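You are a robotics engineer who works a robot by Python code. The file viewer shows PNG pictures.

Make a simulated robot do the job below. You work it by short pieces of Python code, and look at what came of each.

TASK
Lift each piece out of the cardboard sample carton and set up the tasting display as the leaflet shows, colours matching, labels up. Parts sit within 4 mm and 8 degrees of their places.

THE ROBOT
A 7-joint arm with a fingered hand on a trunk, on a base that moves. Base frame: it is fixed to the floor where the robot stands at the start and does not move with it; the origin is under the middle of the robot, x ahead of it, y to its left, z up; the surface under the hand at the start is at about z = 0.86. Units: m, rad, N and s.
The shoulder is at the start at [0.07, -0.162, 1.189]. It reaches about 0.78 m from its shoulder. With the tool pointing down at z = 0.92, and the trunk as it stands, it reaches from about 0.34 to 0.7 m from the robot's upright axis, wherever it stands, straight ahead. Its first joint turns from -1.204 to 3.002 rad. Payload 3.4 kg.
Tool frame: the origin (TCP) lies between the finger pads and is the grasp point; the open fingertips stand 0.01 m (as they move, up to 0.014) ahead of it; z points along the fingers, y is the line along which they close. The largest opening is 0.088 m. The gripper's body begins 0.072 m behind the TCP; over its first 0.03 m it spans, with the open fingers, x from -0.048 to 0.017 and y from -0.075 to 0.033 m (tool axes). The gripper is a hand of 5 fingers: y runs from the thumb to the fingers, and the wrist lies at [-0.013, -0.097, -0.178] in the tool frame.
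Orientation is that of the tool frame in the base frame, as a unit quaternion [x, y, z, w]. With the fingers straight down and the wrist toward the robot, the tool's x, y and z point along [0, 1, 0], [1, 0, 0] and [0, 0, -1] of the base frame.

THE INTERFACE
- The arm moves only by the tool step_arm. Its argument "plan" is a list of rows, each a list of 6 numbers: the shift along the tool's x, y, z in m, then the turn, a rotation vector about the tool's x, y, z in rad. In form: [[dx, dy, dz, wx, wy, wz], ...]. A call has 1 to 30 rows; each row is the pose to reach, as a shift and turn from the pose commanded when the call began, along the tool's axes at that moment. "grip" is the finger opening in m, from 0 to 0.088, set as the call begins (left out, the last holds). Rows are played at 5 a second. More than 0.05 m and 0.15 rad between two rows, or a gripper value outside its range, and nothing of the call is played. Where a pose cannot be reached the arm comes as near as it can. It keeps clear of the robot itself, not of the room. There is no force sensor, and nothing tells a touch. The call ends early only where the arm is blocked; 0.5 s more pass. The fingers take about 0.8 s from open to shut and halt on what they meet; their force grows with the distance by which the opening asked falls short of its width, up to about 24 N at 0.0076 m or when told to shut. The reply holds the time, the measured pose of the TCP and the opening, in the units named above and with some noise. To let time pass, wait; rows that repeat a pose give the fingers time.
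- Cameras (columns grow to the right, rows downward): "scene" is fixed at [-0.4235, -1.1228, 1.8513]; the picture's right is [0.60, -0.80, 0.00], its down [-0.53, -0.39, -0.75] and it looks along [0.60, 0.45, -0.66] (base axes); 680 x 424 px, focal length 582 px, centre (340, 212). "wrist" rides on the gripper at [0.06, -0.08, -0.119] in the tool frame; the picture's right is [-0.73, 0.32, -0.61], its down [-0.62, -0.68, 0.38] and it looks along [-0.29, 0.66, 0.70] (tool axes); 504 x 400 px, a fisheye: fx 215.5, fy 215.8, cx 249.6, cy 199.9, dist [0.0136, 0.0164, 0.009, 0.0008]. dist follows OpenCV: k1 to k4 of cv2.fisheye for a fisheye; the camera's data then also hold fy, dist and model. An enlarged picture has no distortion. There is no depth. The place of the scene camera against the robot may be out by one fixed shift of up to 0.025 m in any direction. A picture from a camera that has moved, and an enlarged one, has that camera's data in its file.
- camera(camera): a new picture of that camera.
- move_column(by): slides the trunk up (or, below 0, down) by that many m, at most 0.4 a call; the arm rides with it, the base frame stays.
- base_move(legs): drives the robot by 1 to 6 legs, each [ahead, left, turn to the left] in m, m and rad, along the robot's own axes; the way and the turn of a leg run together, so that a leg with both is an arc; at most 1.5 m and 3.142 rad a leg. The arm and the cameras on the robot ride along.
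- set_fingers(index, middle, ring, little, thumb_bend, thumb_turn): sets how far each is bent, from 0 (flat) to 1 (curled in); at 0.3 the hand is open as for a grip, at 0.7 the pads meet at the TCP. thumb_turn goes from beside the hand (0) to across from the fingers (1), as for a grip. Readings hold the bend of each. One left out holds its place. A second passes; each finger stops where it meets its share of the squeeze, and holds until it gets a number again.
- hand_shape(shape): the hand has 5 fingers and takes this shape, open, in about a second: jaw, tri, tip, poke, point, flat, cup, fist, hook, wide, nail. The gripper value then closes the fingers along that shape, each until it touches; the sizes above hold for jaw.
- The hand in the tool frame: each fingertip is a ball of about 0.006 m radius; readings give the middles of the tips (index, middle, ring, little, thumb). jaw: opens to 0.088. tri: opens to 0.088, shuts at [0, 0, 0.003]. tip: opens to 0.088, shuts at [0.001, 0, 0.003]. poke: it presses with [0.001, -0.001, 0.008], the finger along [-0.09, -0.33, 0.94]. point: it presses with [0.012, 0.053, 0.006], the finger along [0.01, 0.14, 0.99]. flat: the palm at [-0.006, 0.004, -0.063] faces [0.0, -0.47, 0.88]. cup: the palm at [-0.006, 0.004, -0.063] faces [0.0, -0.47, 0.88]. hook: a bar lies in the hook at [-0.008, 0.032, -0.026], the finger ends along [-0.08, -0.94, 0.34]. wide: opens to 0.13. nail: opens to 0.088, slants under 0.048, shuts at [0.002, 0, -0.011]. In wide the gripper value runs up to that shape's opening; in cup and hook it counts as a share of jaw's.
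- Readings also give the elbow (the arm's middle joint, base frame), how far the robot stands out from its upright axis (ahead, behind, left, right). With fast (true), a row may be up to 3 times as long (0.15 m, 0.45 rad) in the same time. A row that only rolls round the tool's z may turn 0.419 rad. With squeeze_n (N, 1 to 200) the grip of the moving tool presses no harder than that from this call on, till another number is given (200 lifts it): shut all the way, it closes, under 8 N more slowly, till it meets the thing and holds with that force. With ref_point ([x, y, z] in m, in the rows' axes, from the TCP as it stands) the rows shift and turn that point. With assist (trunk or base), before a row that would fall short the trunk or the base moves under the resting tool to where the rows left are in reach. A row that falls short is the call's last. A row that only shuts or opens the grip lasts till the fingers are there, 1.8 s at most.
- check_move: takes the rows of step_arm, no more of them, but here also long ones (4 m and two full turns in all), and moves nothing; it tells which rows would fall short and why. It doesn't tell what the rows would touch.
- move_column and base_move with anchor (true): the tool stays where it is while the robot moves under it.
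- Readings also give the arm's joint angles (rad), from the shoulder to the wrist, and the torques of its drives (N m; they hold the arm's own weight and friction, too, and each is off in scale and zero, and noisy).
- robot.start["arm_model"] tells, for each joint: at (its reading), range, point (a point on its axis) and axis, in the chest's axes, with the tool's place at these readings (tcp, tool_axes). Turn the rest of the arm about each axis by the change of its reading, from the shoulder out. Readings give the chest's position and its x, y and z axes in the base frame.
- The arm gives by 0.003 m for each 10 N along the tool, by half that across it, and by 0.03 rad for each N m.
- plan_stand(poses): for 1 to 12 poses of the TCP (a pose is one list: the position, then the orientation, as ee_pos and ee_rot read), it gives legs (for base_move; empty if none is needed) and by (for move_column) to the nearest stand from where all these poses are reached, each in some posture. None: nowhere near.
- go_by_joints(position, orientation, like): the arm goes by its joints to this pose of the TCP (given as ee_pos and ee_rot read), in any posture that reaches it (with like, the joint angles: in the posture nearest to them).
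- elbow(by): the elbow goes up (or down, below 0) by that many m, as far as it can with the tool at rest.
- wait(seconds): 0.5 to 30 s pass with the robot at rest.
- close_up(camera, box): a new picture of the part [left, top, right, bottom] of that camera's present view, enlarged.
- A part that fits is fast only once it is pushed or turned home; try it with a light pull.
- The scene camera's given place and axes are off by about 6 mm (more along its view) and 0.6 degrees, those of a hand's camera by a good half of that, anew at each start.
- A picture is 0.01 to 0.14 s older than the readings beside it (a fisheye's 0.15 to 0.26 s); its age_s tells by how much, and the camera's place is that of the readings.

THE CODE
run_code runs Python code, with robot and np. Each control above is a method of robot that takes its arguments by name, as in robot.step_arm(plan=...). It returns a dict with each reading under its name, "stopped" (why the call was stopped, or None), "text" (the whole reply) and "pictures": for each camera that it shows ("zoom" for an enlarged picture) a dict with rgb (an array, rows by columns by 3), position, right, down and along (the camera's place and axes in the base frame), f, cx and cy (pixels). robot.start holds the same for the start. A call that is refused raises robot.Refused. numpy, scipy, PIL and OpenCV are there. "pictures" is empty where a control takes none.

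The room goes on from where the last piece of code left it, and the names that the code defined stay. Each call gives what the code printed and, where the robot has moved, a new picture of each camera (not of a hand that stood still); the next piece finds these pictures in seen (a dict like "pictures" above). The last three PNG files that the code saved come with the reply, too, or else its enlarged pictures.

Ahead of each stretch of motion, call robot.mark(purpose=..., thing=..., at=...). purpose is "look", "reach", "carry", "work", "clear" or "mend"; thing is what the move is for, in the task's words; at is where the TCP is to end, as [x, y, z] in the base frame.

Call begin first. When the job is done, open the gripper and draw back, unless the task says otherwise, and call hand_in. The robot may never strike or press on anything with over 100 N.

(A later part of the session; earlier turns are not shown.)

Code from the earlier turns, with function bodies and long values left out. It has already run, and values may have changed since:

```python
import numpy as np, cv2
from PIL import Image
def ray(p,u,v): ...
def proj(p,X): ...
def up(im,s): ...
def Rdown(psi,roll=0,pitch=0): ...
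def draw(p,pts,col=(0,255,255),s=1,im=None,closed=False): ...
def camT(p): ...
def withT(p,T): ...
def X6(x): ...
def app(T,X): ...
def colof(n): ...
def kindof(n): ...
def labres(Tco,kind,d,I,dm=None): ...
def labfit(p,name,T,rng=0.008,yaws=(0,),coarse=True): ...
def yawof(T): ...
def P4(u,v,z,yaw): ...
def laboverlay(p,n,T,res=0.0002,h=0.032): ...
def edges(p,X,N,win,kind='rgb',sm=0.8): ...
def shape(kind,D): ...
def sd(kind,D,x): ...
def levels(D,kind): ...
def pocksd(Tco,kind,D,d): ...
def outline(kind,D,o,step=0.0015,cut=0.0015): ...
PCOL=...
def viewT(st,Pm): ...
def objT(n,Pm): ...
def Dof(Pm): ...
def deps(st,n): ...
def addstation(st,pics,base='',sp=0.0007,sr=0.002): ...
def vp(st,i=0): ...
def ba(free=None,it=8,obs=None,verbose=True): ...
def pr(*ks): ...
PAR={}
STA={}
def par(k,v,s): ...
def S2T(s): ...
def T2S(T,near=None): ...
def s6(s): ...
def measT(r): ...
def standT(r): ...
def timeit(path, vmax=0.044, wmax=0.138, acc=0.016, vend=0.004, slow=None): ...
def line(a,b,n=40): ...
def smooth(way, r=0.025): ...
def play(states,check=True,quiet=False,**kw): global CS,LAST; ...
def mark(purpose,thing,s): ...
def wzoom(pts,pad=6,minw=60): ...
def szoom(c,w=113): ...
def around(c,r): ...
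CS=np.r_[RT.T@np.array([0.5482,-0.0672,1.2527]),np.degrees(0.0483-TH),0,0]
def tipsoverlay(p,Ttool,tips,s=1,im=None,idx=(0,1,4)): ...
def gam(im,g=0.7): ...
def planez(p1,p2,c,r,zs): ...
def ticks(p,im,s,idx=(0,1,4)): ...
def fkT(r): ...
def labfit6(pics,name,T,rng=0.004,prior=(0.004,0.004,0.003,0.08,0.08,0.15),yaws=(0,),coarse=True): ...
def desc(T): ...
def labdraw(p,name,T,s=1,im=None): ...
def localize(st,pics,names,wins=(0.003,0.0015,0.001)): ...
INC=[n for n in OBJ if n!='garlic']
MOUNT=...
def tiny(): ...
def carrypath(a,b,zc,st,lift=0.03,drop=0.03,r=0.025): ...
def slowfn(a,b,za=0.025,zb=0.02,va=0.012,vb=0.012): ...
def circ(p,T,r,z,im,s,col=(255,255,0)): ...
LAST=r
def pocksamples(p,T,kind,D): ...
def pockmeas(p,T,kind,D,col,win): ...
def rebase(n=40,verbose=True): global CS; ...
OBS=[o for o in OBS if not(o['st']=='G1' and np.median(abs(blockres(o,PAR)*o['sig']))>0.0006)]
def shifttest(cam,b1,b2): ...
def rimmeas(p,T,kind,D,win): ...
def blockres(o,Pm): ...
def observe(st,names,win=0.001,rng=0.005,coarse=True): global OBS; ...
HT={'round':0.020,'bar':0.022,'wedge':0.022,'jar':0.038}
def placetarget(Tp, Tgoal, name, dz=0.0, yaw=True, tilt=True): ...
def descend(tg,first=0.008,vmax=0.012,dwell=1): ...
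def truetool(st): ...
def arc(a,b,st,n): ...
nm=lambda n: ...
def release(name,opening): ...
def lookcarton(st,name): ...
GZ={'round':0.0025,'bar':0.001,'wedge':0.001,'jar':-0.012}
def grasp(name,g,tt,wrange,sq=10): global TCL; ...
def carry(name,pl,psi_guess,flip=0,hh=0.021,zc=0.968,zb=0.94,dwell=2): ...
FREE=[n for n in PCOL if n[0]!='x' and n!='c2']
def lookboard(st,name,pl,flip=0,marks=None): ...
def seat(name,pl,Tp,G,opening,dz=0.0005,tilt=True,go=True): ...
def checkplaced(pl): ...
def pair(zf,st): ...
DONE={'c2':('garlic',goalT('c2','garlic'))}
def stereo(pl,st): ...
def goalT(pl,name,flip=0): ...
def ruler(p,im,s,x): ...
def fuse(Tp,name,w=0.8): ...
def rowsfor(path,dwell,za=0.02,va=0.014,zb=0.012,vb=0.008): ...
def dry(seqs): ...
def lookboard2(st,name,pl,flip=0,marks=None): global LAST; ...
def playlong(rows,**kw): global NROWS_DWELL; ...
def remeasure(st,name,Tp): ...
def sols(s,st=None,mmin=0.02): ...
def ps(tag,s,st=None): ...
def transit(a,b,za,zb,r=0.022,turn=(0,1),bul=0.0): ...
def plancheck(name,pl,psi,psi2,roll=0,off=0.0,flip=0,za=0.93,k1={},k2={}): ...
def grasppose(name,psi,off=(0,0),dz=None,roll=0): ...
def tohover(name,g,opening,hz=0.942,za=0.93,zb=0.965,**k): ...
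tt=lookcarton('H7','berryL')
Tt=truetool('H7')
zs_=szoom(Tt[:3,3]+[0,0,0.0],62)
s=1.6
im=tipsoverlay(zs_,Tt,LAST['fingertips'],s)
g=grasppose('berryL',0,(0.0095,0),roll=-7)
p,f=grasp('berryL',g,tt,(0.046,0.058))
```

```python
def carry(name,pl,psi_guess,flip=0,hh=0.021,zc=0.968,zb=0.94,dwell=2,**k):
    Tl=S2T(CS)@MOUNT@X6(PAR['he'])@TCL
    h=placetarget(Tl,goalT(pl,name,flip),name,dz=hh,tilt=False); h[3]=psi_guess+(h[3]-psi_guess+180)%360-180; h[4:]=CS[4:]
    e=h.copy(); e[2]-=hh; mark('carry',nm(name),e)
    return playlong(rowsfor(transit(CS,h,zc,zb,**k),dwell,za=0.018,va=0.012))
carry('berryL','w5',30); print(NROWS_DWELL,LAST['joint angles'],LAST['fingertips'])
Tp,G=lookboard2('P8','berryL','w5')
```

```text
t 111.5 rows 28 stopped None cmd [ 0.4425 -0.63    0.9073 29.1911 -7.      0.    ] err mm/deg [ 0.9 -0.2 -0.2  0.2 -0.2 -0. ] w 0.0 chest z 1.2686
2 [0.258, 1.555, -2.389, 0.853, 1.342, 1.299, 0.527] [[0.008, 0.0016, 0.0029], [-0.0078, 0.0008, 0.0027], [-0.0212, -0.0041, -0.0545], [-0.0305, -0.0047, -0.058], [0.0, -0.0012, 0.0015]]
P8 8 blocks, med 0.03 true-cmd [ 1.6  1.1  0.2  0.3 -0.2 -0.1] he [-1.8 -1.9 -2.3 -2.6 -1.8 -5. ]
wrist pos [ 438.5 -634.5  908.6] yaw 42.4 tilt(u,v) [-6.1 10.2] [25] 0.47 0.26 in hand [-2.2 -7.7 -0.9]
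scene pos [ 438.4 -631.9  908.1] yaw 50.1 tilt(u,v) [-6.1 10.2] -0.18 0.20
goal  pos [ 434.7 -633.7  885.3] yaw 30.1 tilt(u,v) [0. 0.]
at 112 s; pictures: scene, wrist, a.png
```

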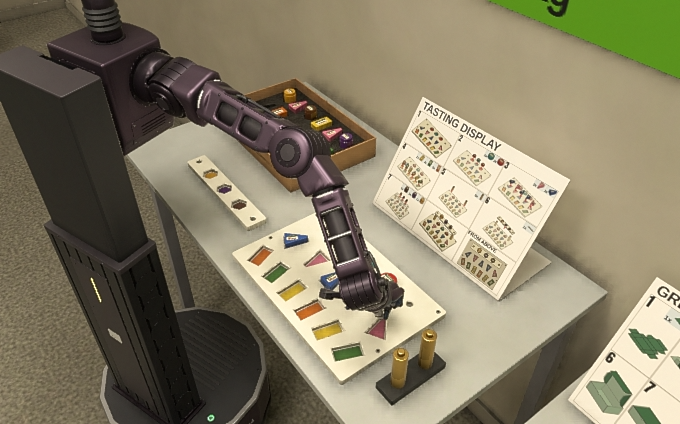

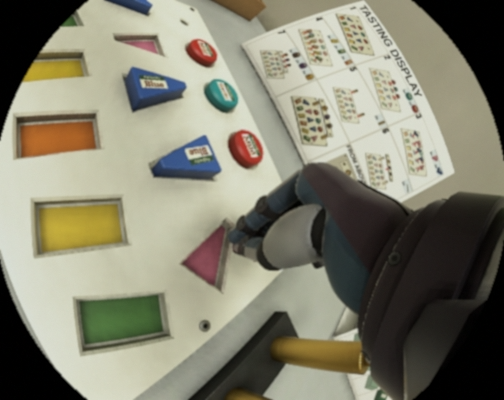

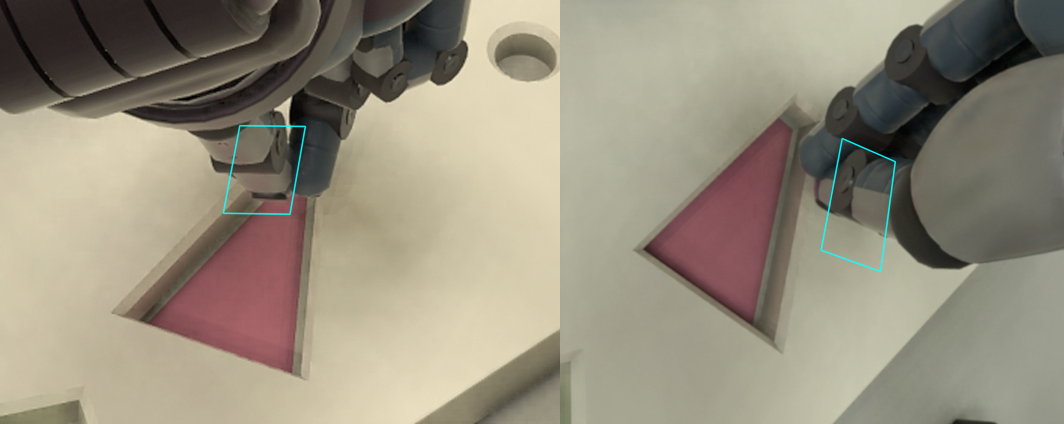

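```python
zf=szoom(objT('berryL',PAR)[:3,3]-[0.02,0.02,0],113)
Image.fromarray(gam(up(zf['rgb'],1.5),0.8)).save('a.png')
fs=labfit(zf,'berryL',objT('berryL',PAR),0.012,yaws=(-10,-5,0,5,10))
print(desc(objT('berryL',PAR))); print(None if fs is None else (desc(fs['T']),fs['score'],fs['frac']))
for n in INC:
    z=szoom(objT(n,PAR)[:3,3],80); fs=labfit(z,n,objT(n,PAR),0.006,yaws=(-3,0,3))
    print(n,None if fs is None else (np.round((fs['T'][:2,3]-objT(n,PAR)[:2,3])*1000,1),round(float(fs['score']),2)))
```

```text
pos [760.9 158.4 902.8] yaw -1.6 tilt(u,v) [0. 0.]
('pos [761.1 162.5 902.8] yaw -2.1 tilt(u,v) [0. 0.]', np.float32(0.76629615), np.float64(0.975609756097561))
goudaF None
chedF None
sageF (array([3.8, 5.8]), 0.37)
chedM (array([-0.1, -0.2]), 0.64)
sageM None
honey (array([-0.1, -0.2]), 0.83)
chutney (array([-0. , -0.2]), 0.92)
goudaB (array([-0.2, -0.3]), 0.78)
berryR (array([-0.1, -0.3]), 0.79)
fig (array([-0. , -0.1]), 0.9)
at 112 s; pictures: a.png
```

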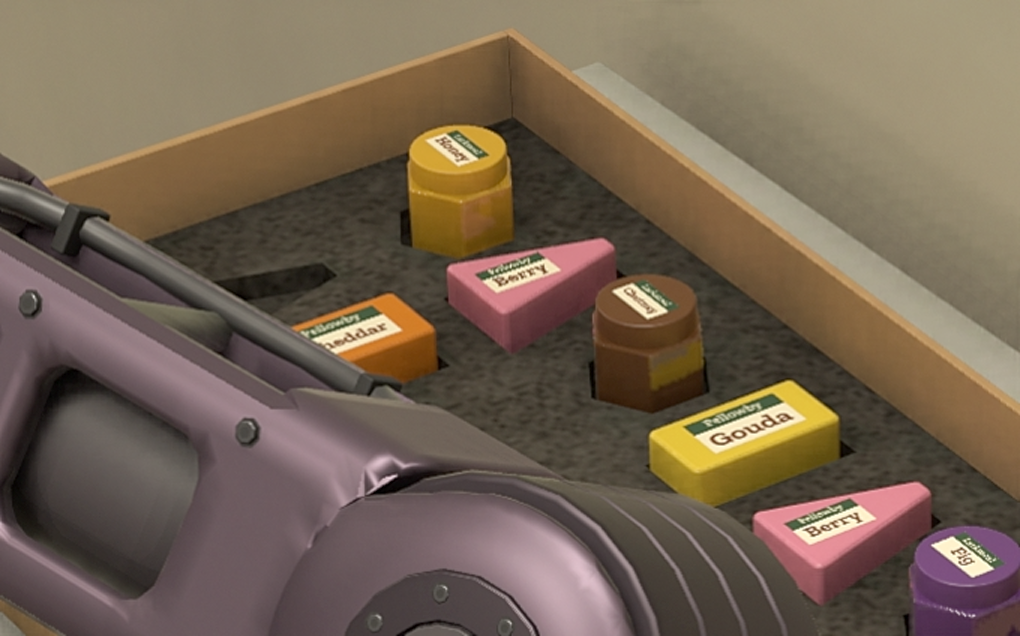

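```python
OBS=[o for o in OBS if o['n']!='berryL']
fs=labfit(szoom(objT('berryL',PAR)[:3,3],80),'berryL',objT('berryL',PAR),0.008,yaws=(-3,0,3))
par('berryL',[fs['T'][0,3],fs['T'][1,3],np.radians(yawof(fs['T']))],[0.01,0.01,0.1]); INC.append('berryL')
g=grasppose('berryL',0,(0.0095,0),roll=-5); hv=g.copy(); hv[2]=0.942
print(plancheck('berryL','w5',0,30,-5,off=0.0095))
mark('mend',nm('berryL'),g)
r=robot.hand_shape(shape='tip'); LAST=r; print(r['fingertips'],r['bend'],r['gripper_width'],np.round(T2S(measT(r))-CS,4))
playlong(rowsfor(transit(CS,hv,0.935,0.965),2),grip=0.064)
tt=lookcarton('H8','berryL'); print(LAST['fingertips'],LAST['joint angles'])
f=labfit6([vp('H8'),szoom(g[:3],70)],'berryL',objT('berryL',PAR)); print(desc(f['T']),f['n'],desc(objT('berryL',PAR)))
Tt=truetool('H8'); zs_=szoom(Tt[:3,3]+[0,0,-0.01],70)
Image.fromarray(gam(np.hstack([tipsoverlay(zs_,Tt,LAST['fingertips'],1.0,idx=(0,4)),tipsoverlay(vp('H8'),Tt,LAST['fingertips'],1.0,idx=(0,4))[20:444]]),0.6)).save('a.png')
```

```text
every row is in reach | rows 26 28 maxu 0.63
[[0.0012, 0.0461, 0.0031], [-0.008, -0.0048, -0.0383], [-0.0204, -0.0068, -0.0481], [-0.0299, -0.0065, -0.0541], [0.0002, -0.0464, 0.0017]] [0.33, 0.92, 0.96, 0.98, 0.35, 0.98] 0.0793 [ 0.0006 -0.0004 -0.0002  0.2189 -0.1806 -0.0223]
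t 119.3 rows 27 stopped None cmd [ 0.7705  0.1625  0.942  -1.7227 -5.      0.    ] err mm/deg [-0.6 -0.2  0.2  0.1  0.  -0.1] w 0.0657 chest z 1.2717
H8 3 blocks, med 0.03 true-cmd [-0.8  0.1 -0.4  0.2 -0.  -0. ] he [-1.8 -1.8 -2.3 -2.7 -1.7 -4.9]
[[0.0007, 0.0375, 0.0039], [-0.0083, -0.0026, -0.0398], [-0.0222, -0.0055, -0.0475], [-0.0299, -0.0077, -0.052], [0.0008, -0.0386, 0.0031]] [1.421, 0.086, -1.915, 1.009, 0.929, -1.183, 1.552]
pos [761.4 162.4 902.7] yaw -1.7 tilt(u,v) [0.1 0.1] [123, 123] pos [761.4 162.4 902.8] yaw -1.7 tilt(u,v) [0. 0.]
at 119 s; pictures: scene, wrist, a.png
```

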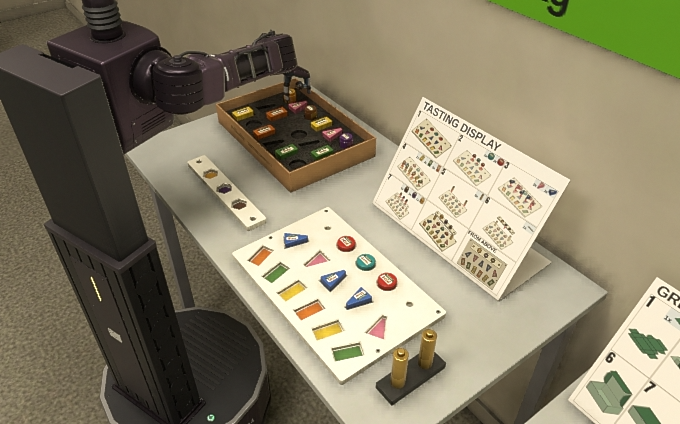

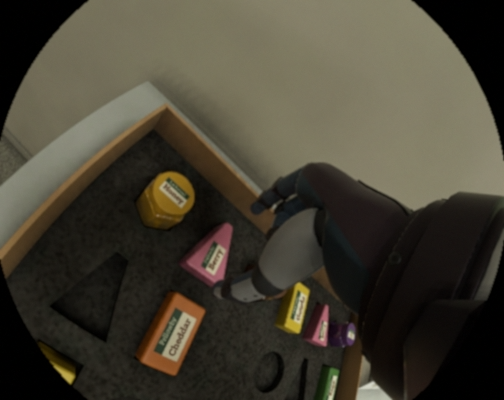

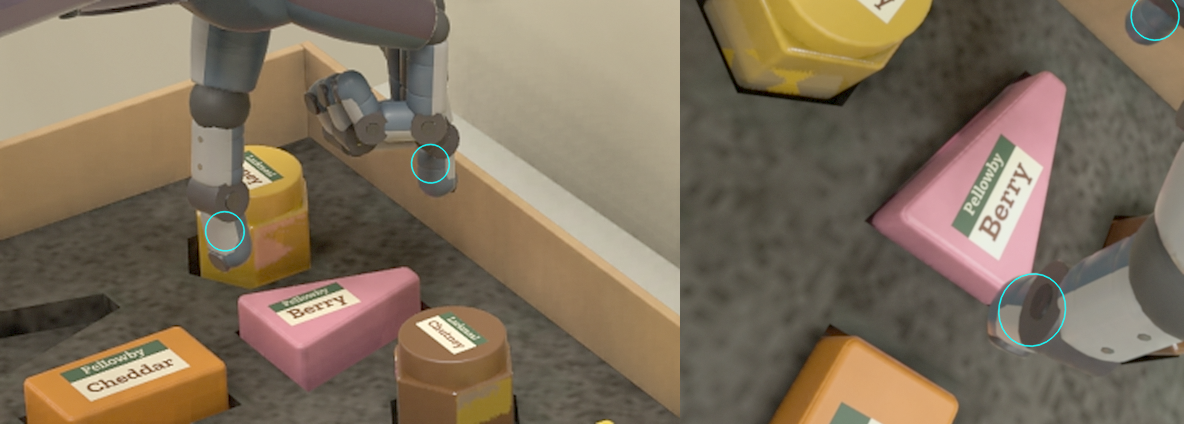

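```python
Xi=app(Tt,np.array(LAST['fingertips'][0])+[0,0,0.003])
za=szoom(Xi,40); zb_=withT(wzoom([Xi],pad=0,minw=60),viewT('H8',PAR))
def crop(p,X,h,s):
    c=proj(p,X); x0,y0=int(c[0])-h,int(c[1])-h; q=dict(p); q['rgb']=up(p['rgb'][y0:y0+2*h,x0:x0+2*h],s); q['f']=p['f']*s; q['cx']=(p['cx']-x0+0.5)*s-0.5; q['cy']=(p['cy']-y0+0.5)*s-0.5; return q
ca=crop(za,Xi,80,3); cb=crop(zb_,Xi,120,2)
ims=[]
for p in (ca,cb):
    im=gam(p['rgb'],0.55)
    for dz,col in ((0,(255,0,0)),(0.005,(0,255,255)),(0.01,(0,255,0))):
        uv=proj(p,app(Tt,np.array(LAST['fingertips'][0])+[0,0,dz])); cv2.circle(im,tuple(np.round(uv).astype(int)),2,col,-1); print(np.round(uv,1))
    ims.append(im); print('px/mm',p['f']/((Xi-p['position'])@p['along'])/1000)
Image.fromarray(np.hstack(ims)).save('a.png')
```

```text
[239.3 199.1]
[245.8 270.7]
[252.2 342.1]
px/mm 15.518050958475825
[279.  219.8]
[217.3 254.2]
[157.9 287.4]
px/mm 19.4404278243251
at 119 s; pictures: a.png
```

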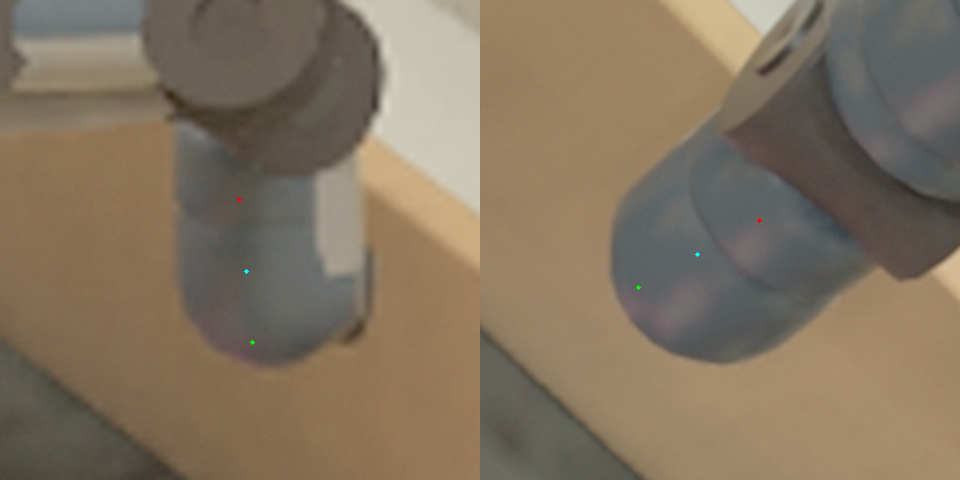

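```python
def tri(obs):
    A=np.zeros((3,3)); b=np.zeros(3)
    for p,uv in obs:
        d=ray(p,*uv); M=np.eye(3)-np.outer(d,d); A+=M; b+=M@p['position']
    X=np.linalg.solve(A,b); return X,[np.linalg.norm(np.cross(ray(p,*uv),X-p['position']))*1000 for p,uv in obs]
X,e=tri([(ca,(270,275)),(cb,(242,253))]); print(np.round(app(np.linalg.inv(Tt),X)*1000,1),e,LAST['fingertips'][0])
```

```text
[-0.6 38.6  9. ] [np.float64(0.12019535481102847), np.float64(0.1201953548111859)] [0.0007, 0.0375, 0.0039]
at 119 s; pictures: none, as the robot has not moved
```

```python
g=grasppose('berryL',0,(0.0095,0.0011),dz=0.0012,roll=-5)
p,f=grasp('berryL',g,tt,(0.05,0.06),sq=12)
up_=CS.copy(); up_[2]+=0.03
mark('mend',nm('berryL'),up_)
r=play(timeit(line(CS,up_),vmax=0.011,acc=0.008)); print(r['gripper_width'],r['fingertips'])
p=wzoom(around(measT(r)[:3,3],0.04)); Tc=camT(p)@X6(PAR['he']); p=withT(p,Tc); f=labfit6([p],'berryL',Tc@TCL,0.005,yaws=(-3,0,3)); print(desc(f['T']),f['score'],'moved',np.round((f['T'][:3,3]-(Tc@TCL)[:3,3])*1000,1))
Image.fromarray(gam(np.hstack([szoom(CS[:3],70)['rgb'][:,60:620],labdraw(p,'berryL',f['T'])[40:464]]),0.7)).save('a.png')
```

```text
t 120.7 rows 5 stopped None cmd [ 0.7717  0.1637  0.9044 -1.8226 -5.      0.    ] err mm/deg [ 0.1 -1.  -0.1  0.2 -0.   0.1] w 0.0657 chest z 1.2717
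grip 0.0525 [[0.0001, 0.0308, 0.004], [-0.008, -0.0034, -0.0453], [0.0006, -0.0325, 0.0032]]
after closing pos [763.7 163.1 901.6] yaw -1.8 tilt(u,v) [-0.3  0. ] score 0.76 in hand [-0.2 -9.2  2. ]
t 123.5 rows 4 stopped None cmd [ 0.7717  0.1637  0.9344 -1.8226 -5.      0.    ] err mm/deg [ 0.2  0.4  0.1  0.2  0.  -0.1] w 0.0525 chest z 1.2697
0.0525 [[0.0001, 0.0308, 0.004], [-0.0081, -0.0023, -0.0483], [-0.0206, -0.0065, -0.0537], [-0.0308, -0.0056, -0.058], [0.0006, -0.0325, 0.0032]]
pos [762.6 163.2 932.5] yaw -1.9 tilt(u,v) [-0.5  0.7] 0.76282644 moved [ 0.1 -0.4 -0.3]
at 123 s; pictures: scene, wrist, a.png
```

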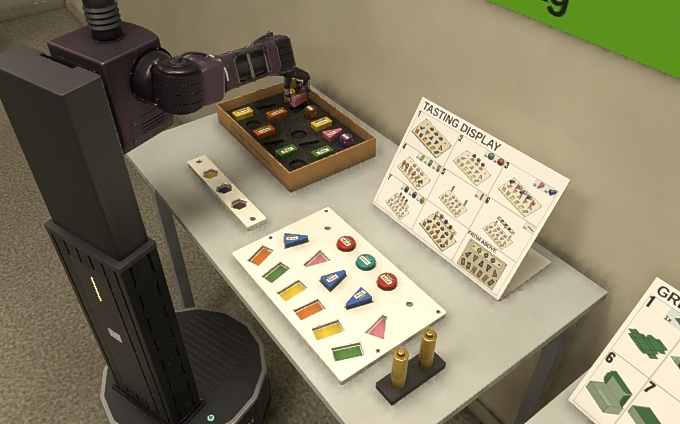

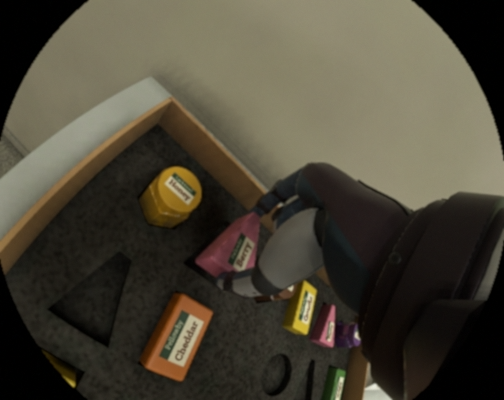

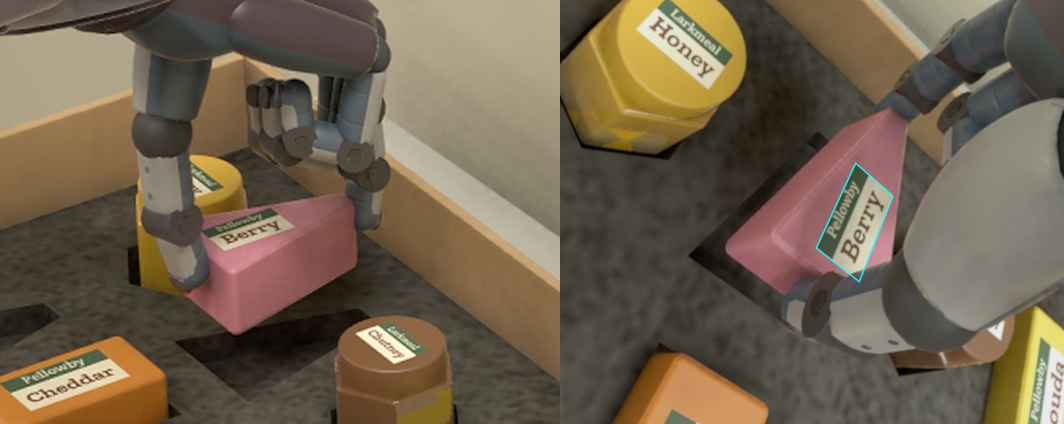

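```python
TCL=np.linalg.inv(Tc)@f['T']
def carry(name,pl,psi_guess,flip=0,hh=0.021,zc=0.968,zb=0.94,dwell=2,za=0.018,**k):
    Tl=S2T(CS)@MOUNT@X6(PAR['he'])@TCL
    h=placetarget(Tl,goalT(pl,name,flip),name,dz=hh,tilt=False); h[3]=psi_guess+(h[3]-psi_guess+180)%360-180; h[4:]=CS[4:]
    e=h.copy(); e[2]-=hh; mark('carry',nm(name),e)
    r=playlong(rowsfor(transit(CS,h,zc,zb,**k),dwell,za=za,va=0.012))
    if r['gripper_width']<0.012: raise RuntimeError('hand empty')
    return r
carry('berryL','w5',30,za=0); print(NROWS_DWELL,LAST['joint angles'],LAST['fingertips'])
Tp,G=lookboard2('P9','berryL','w5')
```

```text
t 129.8 rows 27 stopped None cmd [ 0.4419 -0.6284  0.9086 30.4343 -5.      0.    ] err mm/deg [-0.4 -0.3 -0.2  0.1 -0.1  0.2] w 0.0507 chest z 1.2706
2 [2.04, 2.208, -2.192, 0.799, 2.229, -1.178, -1.801] [[0.0005, 0.0298, 0.0045], [-0.0081, -0.0023, -0.0483], [-0.0216, -0.0042, -0.0548], [-0.0306, -0.0047, -0.0593], [0.0006, -0.0325, 0.0032]]
P9 12 blocks, med 0.03 true-cmd [ 0.5 -0.2  0.9 -0.  -0.1  0.1] he [-1.8 -1.8 -2.3 -2.6 -1.8 -5. ]
wrist pos [ 434.6 -634.1  906.7] yaw 28.9 tilt(u,v) [-0.8  0.2] [113] 0.10 0.65 in hand [-0.5 -9.4  2.8]
scene pos [ 435.2 -632.2  906.7] yaw 29.4 tilt(u,v) [-0.8  0.2] 0.32 0.54
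goal  pos [ 434.8 -633.7  885.3] yaw 30.1 tilt(u,v) [0. 0.]
at 130 s; pictures: scene, wrist, a.png
```

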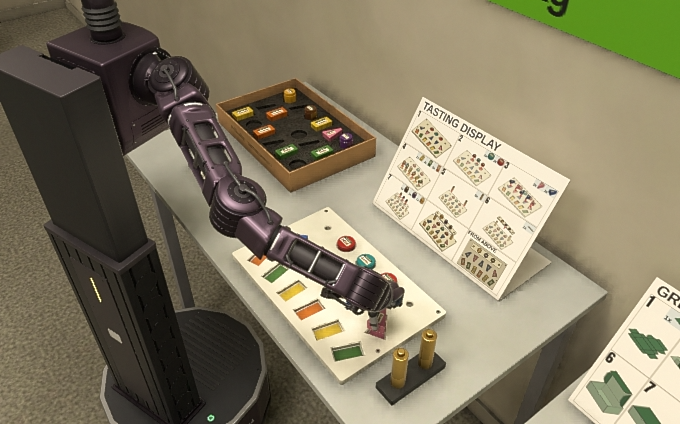

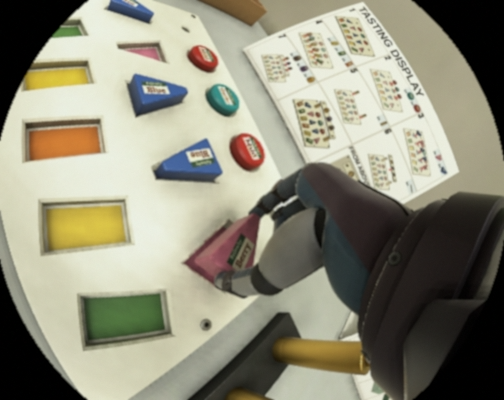

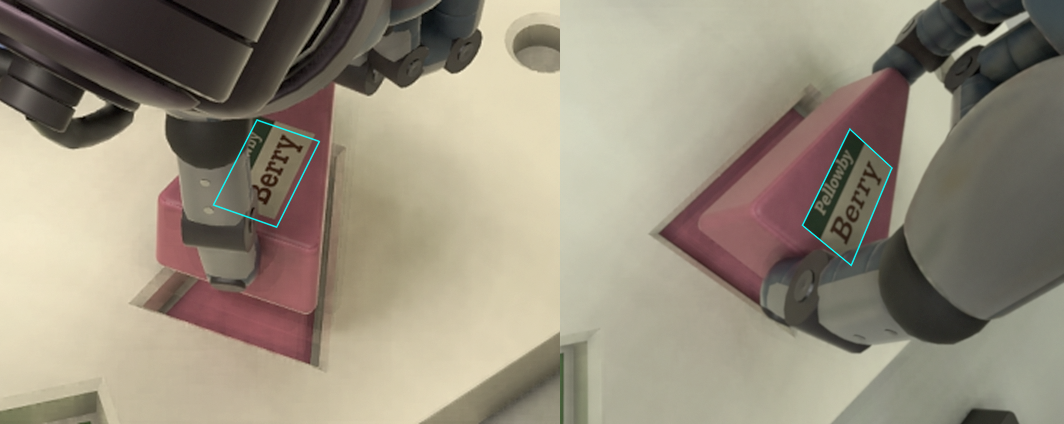

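```python
Tq=Tp.copy(); Tq[:3,3]+=[0.0,0.0008,0.0006]
seat('berryL','w5',Tq,G,0.064)
rebase()
for k1 in (dict(),dict(turn=(0,0.6)),dict(turn=(0.2,1))):
  for k2 in (dict(),dict(turn=(0.1,1))):
    print(k1,k2,plancheck('berryR','w2',90,-90,0,off=0.0,k1=k1,k2=k2))
Image.fromarray(szoom(G[:3,3],75)['rgb'][40:380,100:580]).save('a.png')
```

```text
t 130.9 rows 4 stopped None cmd [ 0.4421 -0.6287  0.887  31.619  -4.4467  0.5744] err mm/deg [-0.4 -1.  -0.   0.  -0.4 -0.1] w 0.0507 chest z 1.2705
moved in hand [ 0.3 -1.4 -0.2] z lag 0.2 tilt [-1.1  2.1]
released 0.0672
rebase [ 0.1 -0.2  0.4 -0.4 -0.3  0.3] rms [0.8 0.7 0.6 0.6 0.6 0.7]
{} {} every row is in reach | rows 22 29 maxu 0.66
{} {'turn': (0.1, 1)} every row is in reach | rows 22 30 maxu 0.66
{'turn': (0, 0.6)} {} every row is in reach | rows 22 29 maxu 0.66
{'turn': (0, 0.6)} {'turn': (0.1, 1)} every row is in reach | rows 22 30 maxu 0.66
{'turn': (0.2, 1)} {} every row is in reach | rows 22 29 maxu 0.66
{'turn': (0.2, 1)} {'turn': (0.1, 1)} every row is in reach | rows 22 30 maxu 0.66
at 132 s; pictures: scene, wrist, a.png
```

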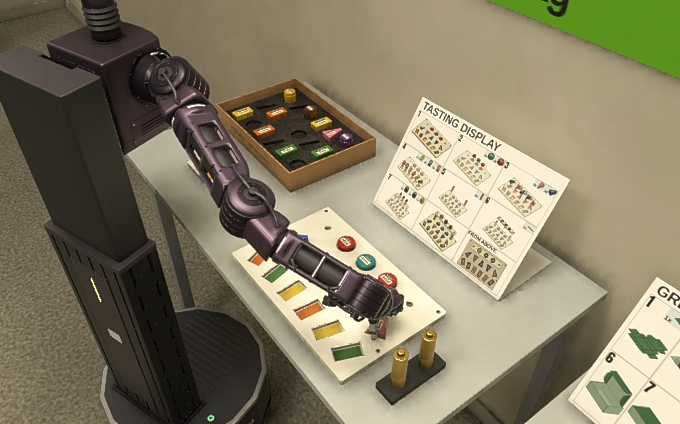

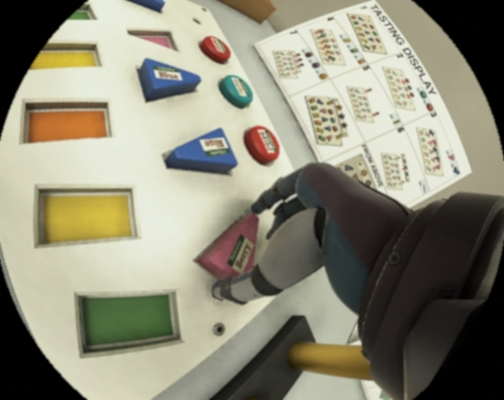

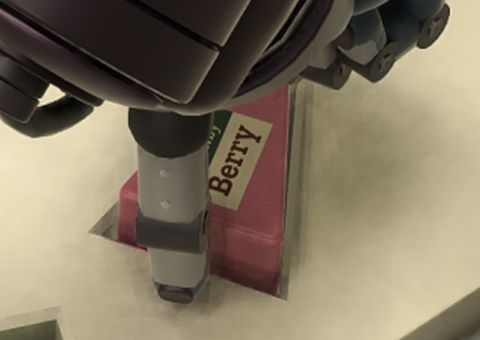

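```python
g=grasppose('berryR',90,(0.0,0))
h=g.copy(); h[2]=0.95; mark('reach',nm('berryR'),g)
playlong(rowsfor(transit(CS,h,0.935,0.97),0))
r=robot.hand_shape(shape='tri'); LAST=r; print(r['fingertips'],r['gripper_width'])
tt=lookcarton('H9','berryR'); print(LAST['joint angles'])
pair(checkplaced('w5'),'H9')
print(desc(objT('berryR',PAR)),desc(objT('fig',PAR)),desc(objT('goudaB',PAR)))
```

```text
t 137.5 rows 21 stopped None cmd [ 0.7565 -0.0261  0.95   88.154   0.      0.    ] err mm/deg [-1.2 -0.   0.7 -0.4  0.1  0. ] w 0.0672 chest z 1.2717
[[0.0071, 0.0505, 0.0015], [-0.0075, 0.0444, 0.0039], [-0.0216, -0.0059, -0.047], [-0.0307, -0.0064, -0.052], [-0.0005, -0.0497, 0.0013]] 0.0795
H9 8 blocks, med 0.03 true-cmd [-1.  -0.7  0.4 -0.3  0.2  0.1] he [-1.9 -1.8 -2.3 -2.5 -1.8 -5.1]
[1.417, 0.799, -1.838, 1.237, 2.208, -0.778, -1.103]
placed berryL w5 off mm [0.7 0.4] deg 1.8 score 0.78
pos [756.4 -26.  902.8] yaw -1.6 tilt(u,v) [0. 0.] pos [765.8 -87.  918.7] yaw -1.5 tilt(u,v) [0. 0.] pos [768.1  37.9 902.8] yaw -1.4 tilt(u,v) [0. 0.]
at 141 s; pictures: scene, wrist, a.png
```

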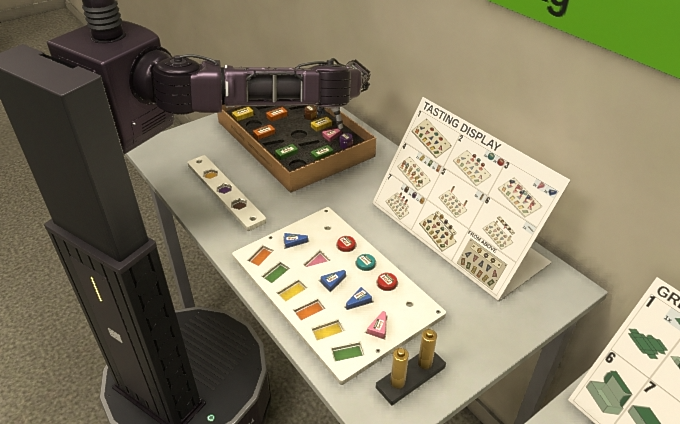

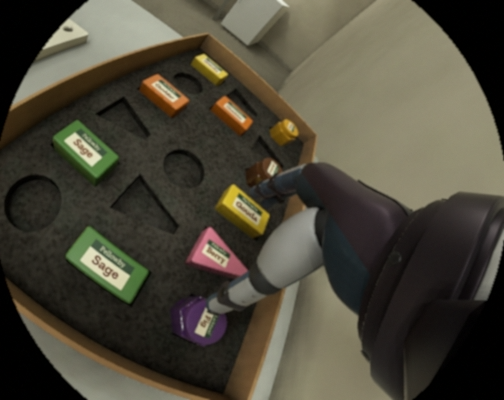

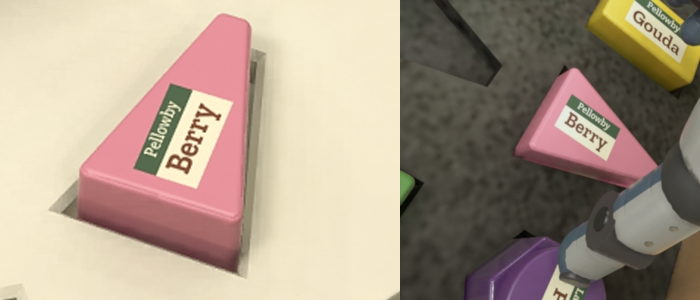

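```python
def grasp(name,g,tt,wrange,sq=10,opening=None):
    global TCL
    tg=g.copy(); tg[:4]-=(tt-CS)[:4]
    rows=descend(tg,first=0.01,vmax=0.016,dwell=0)
    if opening is None: r=play(rows)
    else:
        a=CS.copy(); pre=[a+(rows[0]-a)*t for t in (0.15,0.5)]; r=play(np.vstack([pre,rows]),grip=opening)
    r=play([CS],grip=0.0,squeeze_n=sq,quiet=True); print('grip',r['gripper_width'],[r['fingertips'][i] for i in(0,1,4)])
    p=wzoom(around(measT(r)[:3,3],0.036)); Tc=camT(p)@X6(PAR['he']); p=withT(p,Tc)
    f=labfit6([p],name,objT(name,PAR),0.007,yaws=(-6,-3,0,3,6)); TCL=np.linalg.inv(Tc)@f['T']; Tt=Tc@np.linalg.inv(MOUNT@X6(PAR['he']))
    print('after closing',desc(f['T']),'score %.2f'%f['score'],'in hand',np.round((np.linalg.inv(Tt)@f['T'])[:3,3]*1000,1))
    if name in INC: INC.remove(name)
    if not wrange[0]<r['gripper_width']<wrange[1] or np.degrees(np.linalg.norm(f['T'][:2,2]))>4:
        Image.fromarray(labdraw(p,name,f['T'])).save('a.png'); raise RuntimeError('grip width or tilt')
    return p,f
g=grasppose('berryR',90,(-0.001,0.001),dz=0.001)
p,f=grasp('berryR',g,tt,(0.022,0.034),sq=8,opening=0.040)
carry('berryR','w2',-90); print(NROWS_DWELL,LAST['joint angles'])
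Tp,G=lookboard2('P10','berryR','w2')
```

```text
t 144.6 rows 7 stopped None cmd [ 0.7564 -0.0243  0.9034 88.6762  0.      0.    ] err mm/deg [-0.2  0.3  1.  -0.3  0.1  0. ] w 0.0392 chest z 1.2717
grip 0.0265 [[0.0069, 0.022, 0.0032], [-0.0071, 0.0172, 0.0039], [0.0002, -0.0211, 0.0032]]
after closing pos [758.7 -26.5 902.4] yaw -1.4 tilt(u,v) [-0.2  0.2] score 0.70 in hand [-1.1 -1.6  2.2]
t 153.1 rows 30 stopped None cmd [  0.4536  -0.3974   0.9085 -90.1148   0.       0.    ] err mm/deg [ 0.7  0.6  0.4  0.  -0.1  0.1] w 0.0254 chest z 1.2712
2 [0.188, 1.737, -1.299, 2.346, 0.611, -1.372, 3.012]
P10 2 blocks, med 0.02 true-cmd [ 1.4  0.4  1.1  0.  -0.3  0. ] he [-1.8 -1.8 -2.3 -2.5 -1.8 -5.1]
wrist pos [ 454.2 -397.7  907.3] yaw -179.9 tilt(u,v) [-0.  -1.2] [117] 0.08 0.59 in hand [-0.8  0.7  2.2]
scene pos [ 450.7 -396.1  907.3] yaw -179.8 tilt(u,v) [-0.  -1.2] 0.22 0.45
goal  pos [ 452.6 -395.8  885.4] yaw -179.9 tilt(u,v) [0. 0.]
at 153 s; pictures: scene, wrist, a.png
```

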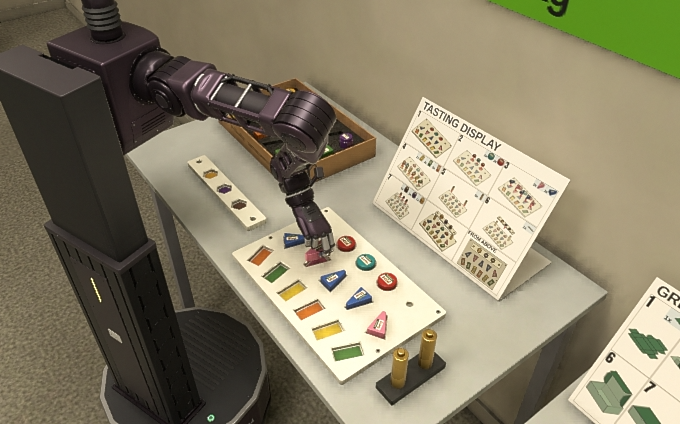

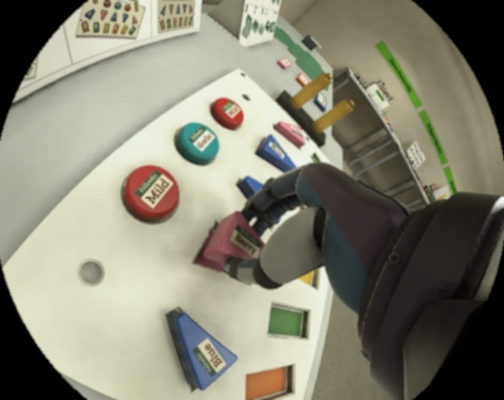

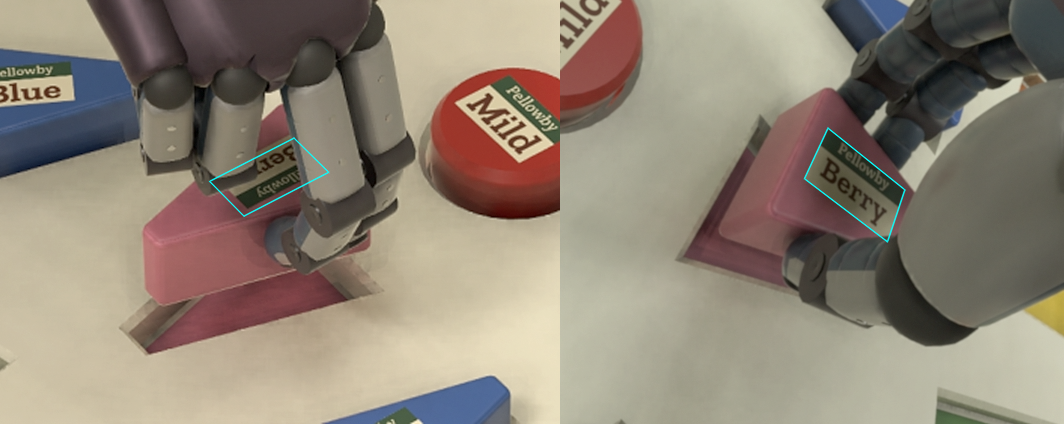

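```python
lib11=r'''
def zkey(n): return ('zp_' if n.endswith('@') else 'z_')+kindof(n)
def objT(n,Pm):
    if n in PCOL:
        b=Pm['shelf' if n[0]=='x' else 'board']; x=Pm[n]
        return P4(b[0],b[1],b[2],np.degrees(b[3]))@P4(x[0],x[1],0,np.degrees(x[2]))
    x=Pm[n]; return P4(x[0],x[1],Pm[zkey(n)][0],np.degrees(x[2]))
def deps(st,n):
    S=STA[st]; d=['scene'] if S['cam']=='scene' else ['he','st_'+st]+(['base_'+S['base']] if S['base'] else [])
    return d+([n,'shelf' if n[0]=='x' else 'board','D_'+n[0],'D_lv'] if n in PCOL else [n,zkey(n),'L_'+kindof(n)])
def addplaced(pl):
    name,G=DONE[pl]; n=name+'@'; G=goalT(pl,name); z=szoom(G[:3,3],75); f=labfit(z,name,G,0.005,yaws=(-3,0,3))
    if f is None or f['score']<0.7 or f['frac']<0.75: return False
    if zkey(n) not in PAR: par(zkey(n),[G[2,3]],0.005)
    par(n,[f['T'][0,3],f['T'][1,3],np.radians(yawof(f['T']))],[0.01,0.01,0.1])
    STA['S_'+pl]=dict(cam='scene',T=STA['S0']['T'],pics=[z],base=''); observe('S_'+pl,[n]); FREE.append(n); return True
def report():
    for pl,(name,G) in DONE.items():
        if name+'@' in PAR:
            D=np.linalg.inv(goalT(pl,name))@objT(name+'@',PAR); print(pl,name,np.round(D[:3,3]*1000,1),'%.1f'%yawof(D),end=' | ')
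    print()
'''
exec(lib11); open('lib11.py','w').write(lib11)
print([(pl,addplaced(pl)) for pl in DONE])
for st in ('P4','P6','P7','P9'): pass
Tp,G=lookboard('P10b','berryR','w2'); report()
OBS=[o for o in OBS if o['st']!='P10']
def wedgeedges(T):
    c=[(0.037,0.0045),(0.037,-0.0045),(-0.018,-0.0195),(-0.018,0.0195)]; return app(T,np.array([[*p,-0.023] for p in c]))
zf=szoom(Tp[:3,3]-[0,0,0.01],60); im=labdraw(zf,'berryR',Tp); draw(zf,wedgeedges(Tp),(255,255,0),im=im,closed=True)
x,_=outline('w',Dof(PAR),0.00195,0.003)
for uv in proj(zf,app(objT('w2',PAR),np.c_[x,0*x[:,0]])): cv2.circle(im,tuple(np.round(uv*16).astype(int)),16,(255,0,0),-1,cv2.LINE_AA,4)
Image.fromarray(im).save('a.png')
```

```text
[('c2', True), ('c3', True), ('c1', True), ('w1', True), ('w3', True), ('w4', True), ('w5', True)]
P10b 8 blocks, med 0.03 true-cmd [ 1.7  0.5  1.3  0.  -0.2  0.1] he [-1.9 -1.7 -2.1 -2.6 -1.9 -5.1]
wrist pos [ 454.5 -397.6  907.2] yaw -179.9 tilt(u,v) [-0.1 -1.2] [116] 0.08 0.60 in hand [-0.9  0.7  2.6]
scene pos [ 450.8 -396.2  907.3] yaw -179.9 tilt(u,v) [-0.1 -1.2] 0.21 0.45
goal  pos [ 452.7 -395.7  885. ] yaw -179.9 tilt(u,v) [0. 0.]
c2 garlic [-0.5 -0.3  1. ] 0.4 | c3 mildR [0.3 0.4 1. ] -0.1 | c1 mildL [0.2 0.2 1. ] -0.1 | w1 blueF [-0.3 -0.4  1. ] 0.5 | w3 blueR [0.3 0.2 1. ] 0.7 | w4 blueL [-0.9 -0.1  1. ] 1.6 | w5 berryL [ 0.1 -0.2  1. ] 1.8 |
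at 153 s; pictures: a.png
```

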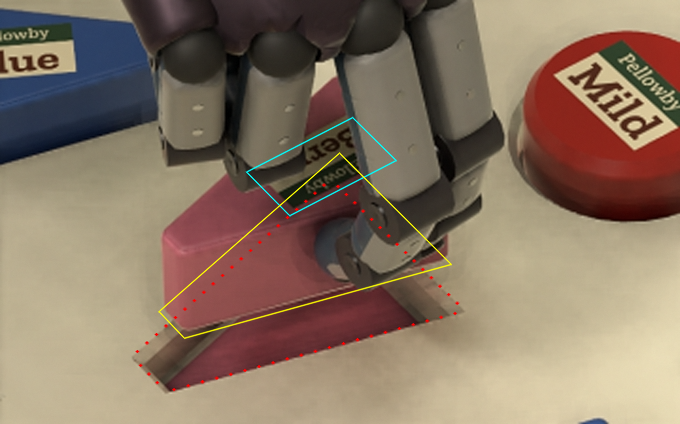

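```python
HT.update(round=0.022,bar=0.024,wedge=0.024)
Tq=Tp.copy(); Tq[:3,3]+=[0.0004,0.0006,0.0008]; G=goalT('w2','berryR')
seat('berryR','w2',Tq,G,0.040,dz=0.0)
rebase()
for n,pl,psi,psi2 in (('sageM','b6',0,-22.4),('chedM','b4',0,-4.4),('goudaB','b5',0,-13.2),('sageF','b2',90,103.2)):
  for k1 in (dict(),dict(turn=(0,0.5))):
    print(n,k1,plancheck(n,pl,psi,psi2,0,k1=k1))
Image.fromarray(szoom(G[:3,3],75)['rgb'][40:380,100:580]).save('a.png')
```

```text
t 154.5 rows 4 stopped None cmd [  0.4515  -0.3961   0.8865 -90.1815  -0.0676  -1.2035] err mm/deg [ 0.2 -1.4  0.2  0.1 -0.1  0.1] w 0.0254 chest z 1.2677
moved in hand [-0.2 -0.4 -0.4] z lag -0.2 tilt [ 0.1 -0.2]
released 0.041
rebase [-0.   0.   0.1  0.3  0.5 -0.2] rms [0.7 0.7 0.7 0.6 0.6 0.8]
sageM {} would fall short: row 13, 14, 15 (row 13: joint 1, 2 at its end (1 is at the shoulder); short by 0.003 m and 0.0 rad; another post | rows 18 24 maxu 0.64
sageM {'turn': (0, 0.5)} every row is in reach | rows 21 24 maxu 0.64
chedM {} would fall short: row 2, 3, 4, 5, 6, 7, 8, 9, 10, 11, 12, 13, 14, 15, 16, 17, 18 (row 2: joint 6, 7 at its end (1 is at the should | rows 21 27 maxu 0.64
chedM {'turn': (0, 0.5)} would fall short: row 9, 10, 11, 12, 13, 14, 15, 16, 17, 18 (row 9: joint 1, 2 at its end (1 is at the shoulder); short by 0.019 m | rows 23 27 maxu 0.64
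goudaB {} would fall short: row 10, 11, 12, 13, 14, 15, 16, 17 (row 10: joint 1, 2 at its end (1 is at the shoulder); short by 0.044 m and 0 | rows 19 26 maxu 0.65
goudaB {'turn': (0, 0.5)} would fall short: row 11, 12, 13, 14, 15, 16, 17 (row 11: joint 1, 2 at its end (1 is at the shoulder); short by 0.021 m and 0.0 r | rows 22 26 maxu 0.65
sageF {} would fall short: row 17, 18, 19, 20, 21, 22, 23, 24, 25, 26, 27, 28, 29 (row 17: joint 6, 7 at its end (1 is at the shoulder); sh | rows 29 18 maxu 0.61
sageF {'turn': (0, 0.5)} would fall short: row 17, 18, 19, 20, 21, 22, 23, 24, 25, 26, 27, 28, 29 (row 17: joint 6, 7 at its end (1 is at the shoulder); sh | rows 30 18 maxu 0.58
at 156 s; pictures: scene, wrist, a.png
```

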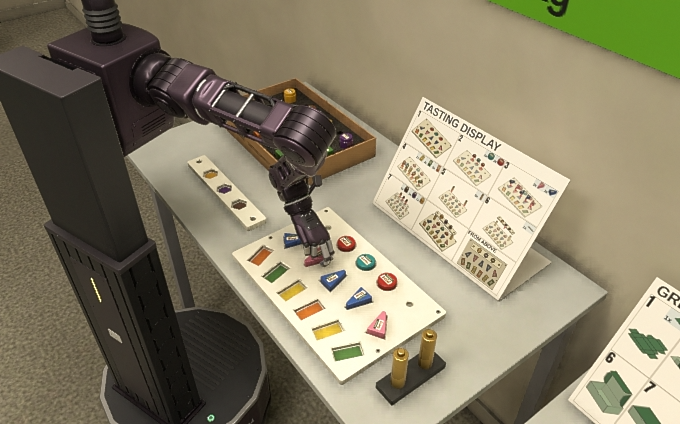

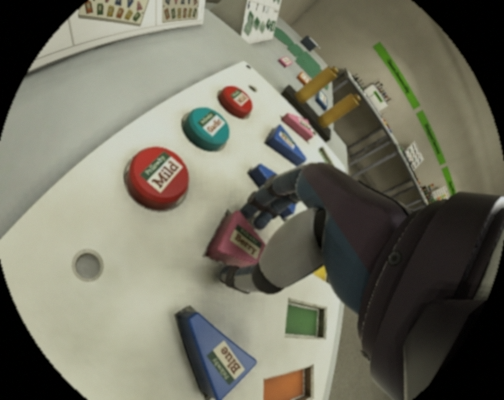

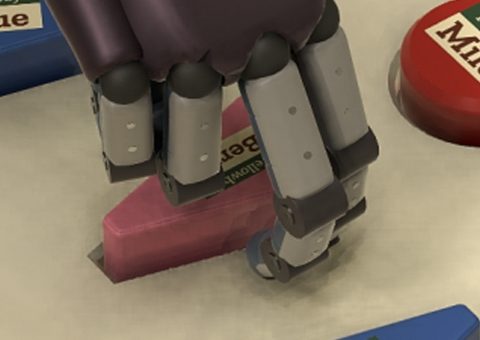

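```python
print(LAST['joint angles'])
probe=np.array([0.76,0.16,0.95,0,0,0])
def trypath(p1): return dry([(p1,20),(line(p1[-1],probe),4)])[:90]
g=grasppose('sageM',0); hv=g.copy(); hv[2]=0.942
for k1 in (dict(turn=(0,0.5)),dict(turn=(0,0.3)),dict(turn=(0,0.15)),dict(turn=(0,0.3),bul=-0.04),dict(turn=(0,0.5),bul=-0.05)):
    p1=transit(CS,hv,0.93,0.965,**k1); print(k1,len(rowsfor(p1,2)),trypath(p1))
# turn about the tool point while rising, then across
for frac in (0.5,0.8,1.0):
  for zz in (0.935,0.97):
    a1=CS.copy(); a1[2]=0.925; a1[4:]=0; a2=a1.copy(); a2[:2]+=(hv[:2]-a1[:2])*0.15; a2[2]=zz; a2[3]=-90+frac*90; b1=hv.copy(); b1[2]=0.965
    p1=smooth([CS,a1,a2,b1,hv],0.022); print(frac,zz,len(rowsfor(p1,2)),trypath(p1))
tiny()
```

```text
[0.41, 1.665, -1.536, 2.306, 0.565, -1.419, 3.018]
{'turn': (0, 0.5)} 22 every row is in reach
{'turn': (0, 0.3)} 23 every row is in reach
{'turn': (0, 0.15)} 23 every row is in reach
{'turn': (0, 0.3), 'bul': -0.04} 23 would fall short: row 9, 10, 11, 12, 13, 14, 15, 16 (row 9: joint 4 at its end (1 is at th
{'turn': (0, 0.5), 'bul': -0.05} 22 would fall short: row 6, 7, 8, 9, 10, 11, 12, 13, 14, 15, 16, 17, 20, 21, 22, 23, 24 (row 
0.5 0.935 21 would fall short: row 10, 11, 12, 20, 21, 22, 23, 24 (row 10: joint 4 at its end (1 is at 
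0.5 0.97 21 would fall short: row 6, 7, 8, 9, 10, 11, 12, 13, 14, 15, 16, 17, 20, 21, 22, 23, 24 (row 
0.8 0.935 24 every row is in reach
0.8 0.97 24 would fall short: row 6, 7, 8, 9, 10, 11, 12, 13, 14, 15, 16, 17 (row 6: joint 4 at its en
1.0 0.935 26 every row is in reach
1.0 0.97 26 every row is in reach
at 156 s; pictures: scene, wrist, t.png
```

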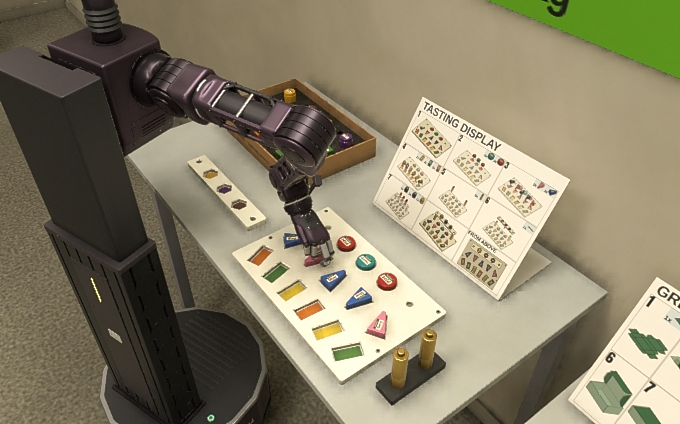

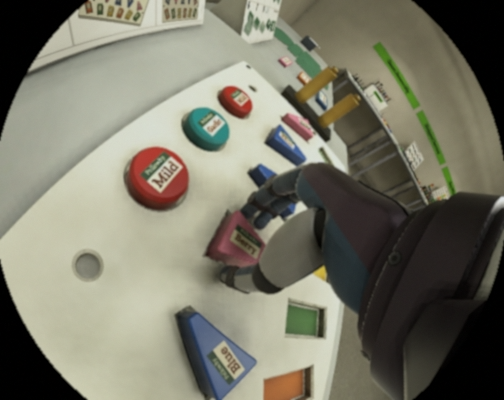

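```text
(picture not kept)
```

```python
g=grasppose('sageM',0,(0,0.001),dz=0.001)
tohover('sageM',g,0.066,turn=(0,0.3)); print(LAST['joint angles'])
tt=lookcarton('H10','sageM')
pair(checkplaced('w2'),'H10'); addplaced('w2')
print(plancheck('sageM','b6',0,-22.4,0,za=0.942))
```

```text
t 161.3 rows 23 stopped None cmd [ 0.6836 -0.0841  0.942  -1.3839  0.      0.    ] err mm/deg [-0.3  1.7 -0.6 -0.2 -0.1 -0.1] w 0.065 chest z 1.2688
[1.018, 1.021, -1.452, 2.086, 0.485, -1.372, 1.574]
H10 4 blocks, med 0.03 true-cmd [-0.2  1.3 -0.9 -0.2 -0.1 -0.1] he [-2.1 -1.6 -2.1 -2.6 -2.  -5. ]
placed berryR w2 off mm [0.6 0.4] deg 0.1 score 0.79
Traceback (most recent call last):
  File "code75", line 6, in <module>
    print(plancheck('sageM','b6',0,-22.4,0,za=0.942))
          ~~~~~~~~~^^^^^^^^^^^^^^^^^^^^^^^^^^^^^^^^^
  File "code58", line 15, in plancheck
    return dry([(p1,13),(line(hv,g),1),(p2,14),(line(h,h-[0,0,0.021,0,0,0]),1)])[:130]+' | rows %d %d maxu %.2f'%(len(rowsfor(p1,1)),len(rowsfor(p2,2)),max(p1[p1[:,1]<-0.25,0].max(),p2[p2[:,1]<-0.25,0].max()))
                                                                                                                                                            ~~~~~~~~~~~~~~~~~~~~~~~^^
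ValueError: zero-size array to reduction operation maximum which has no identity
at 161 s; pictures: scene, wrist, a.png
```

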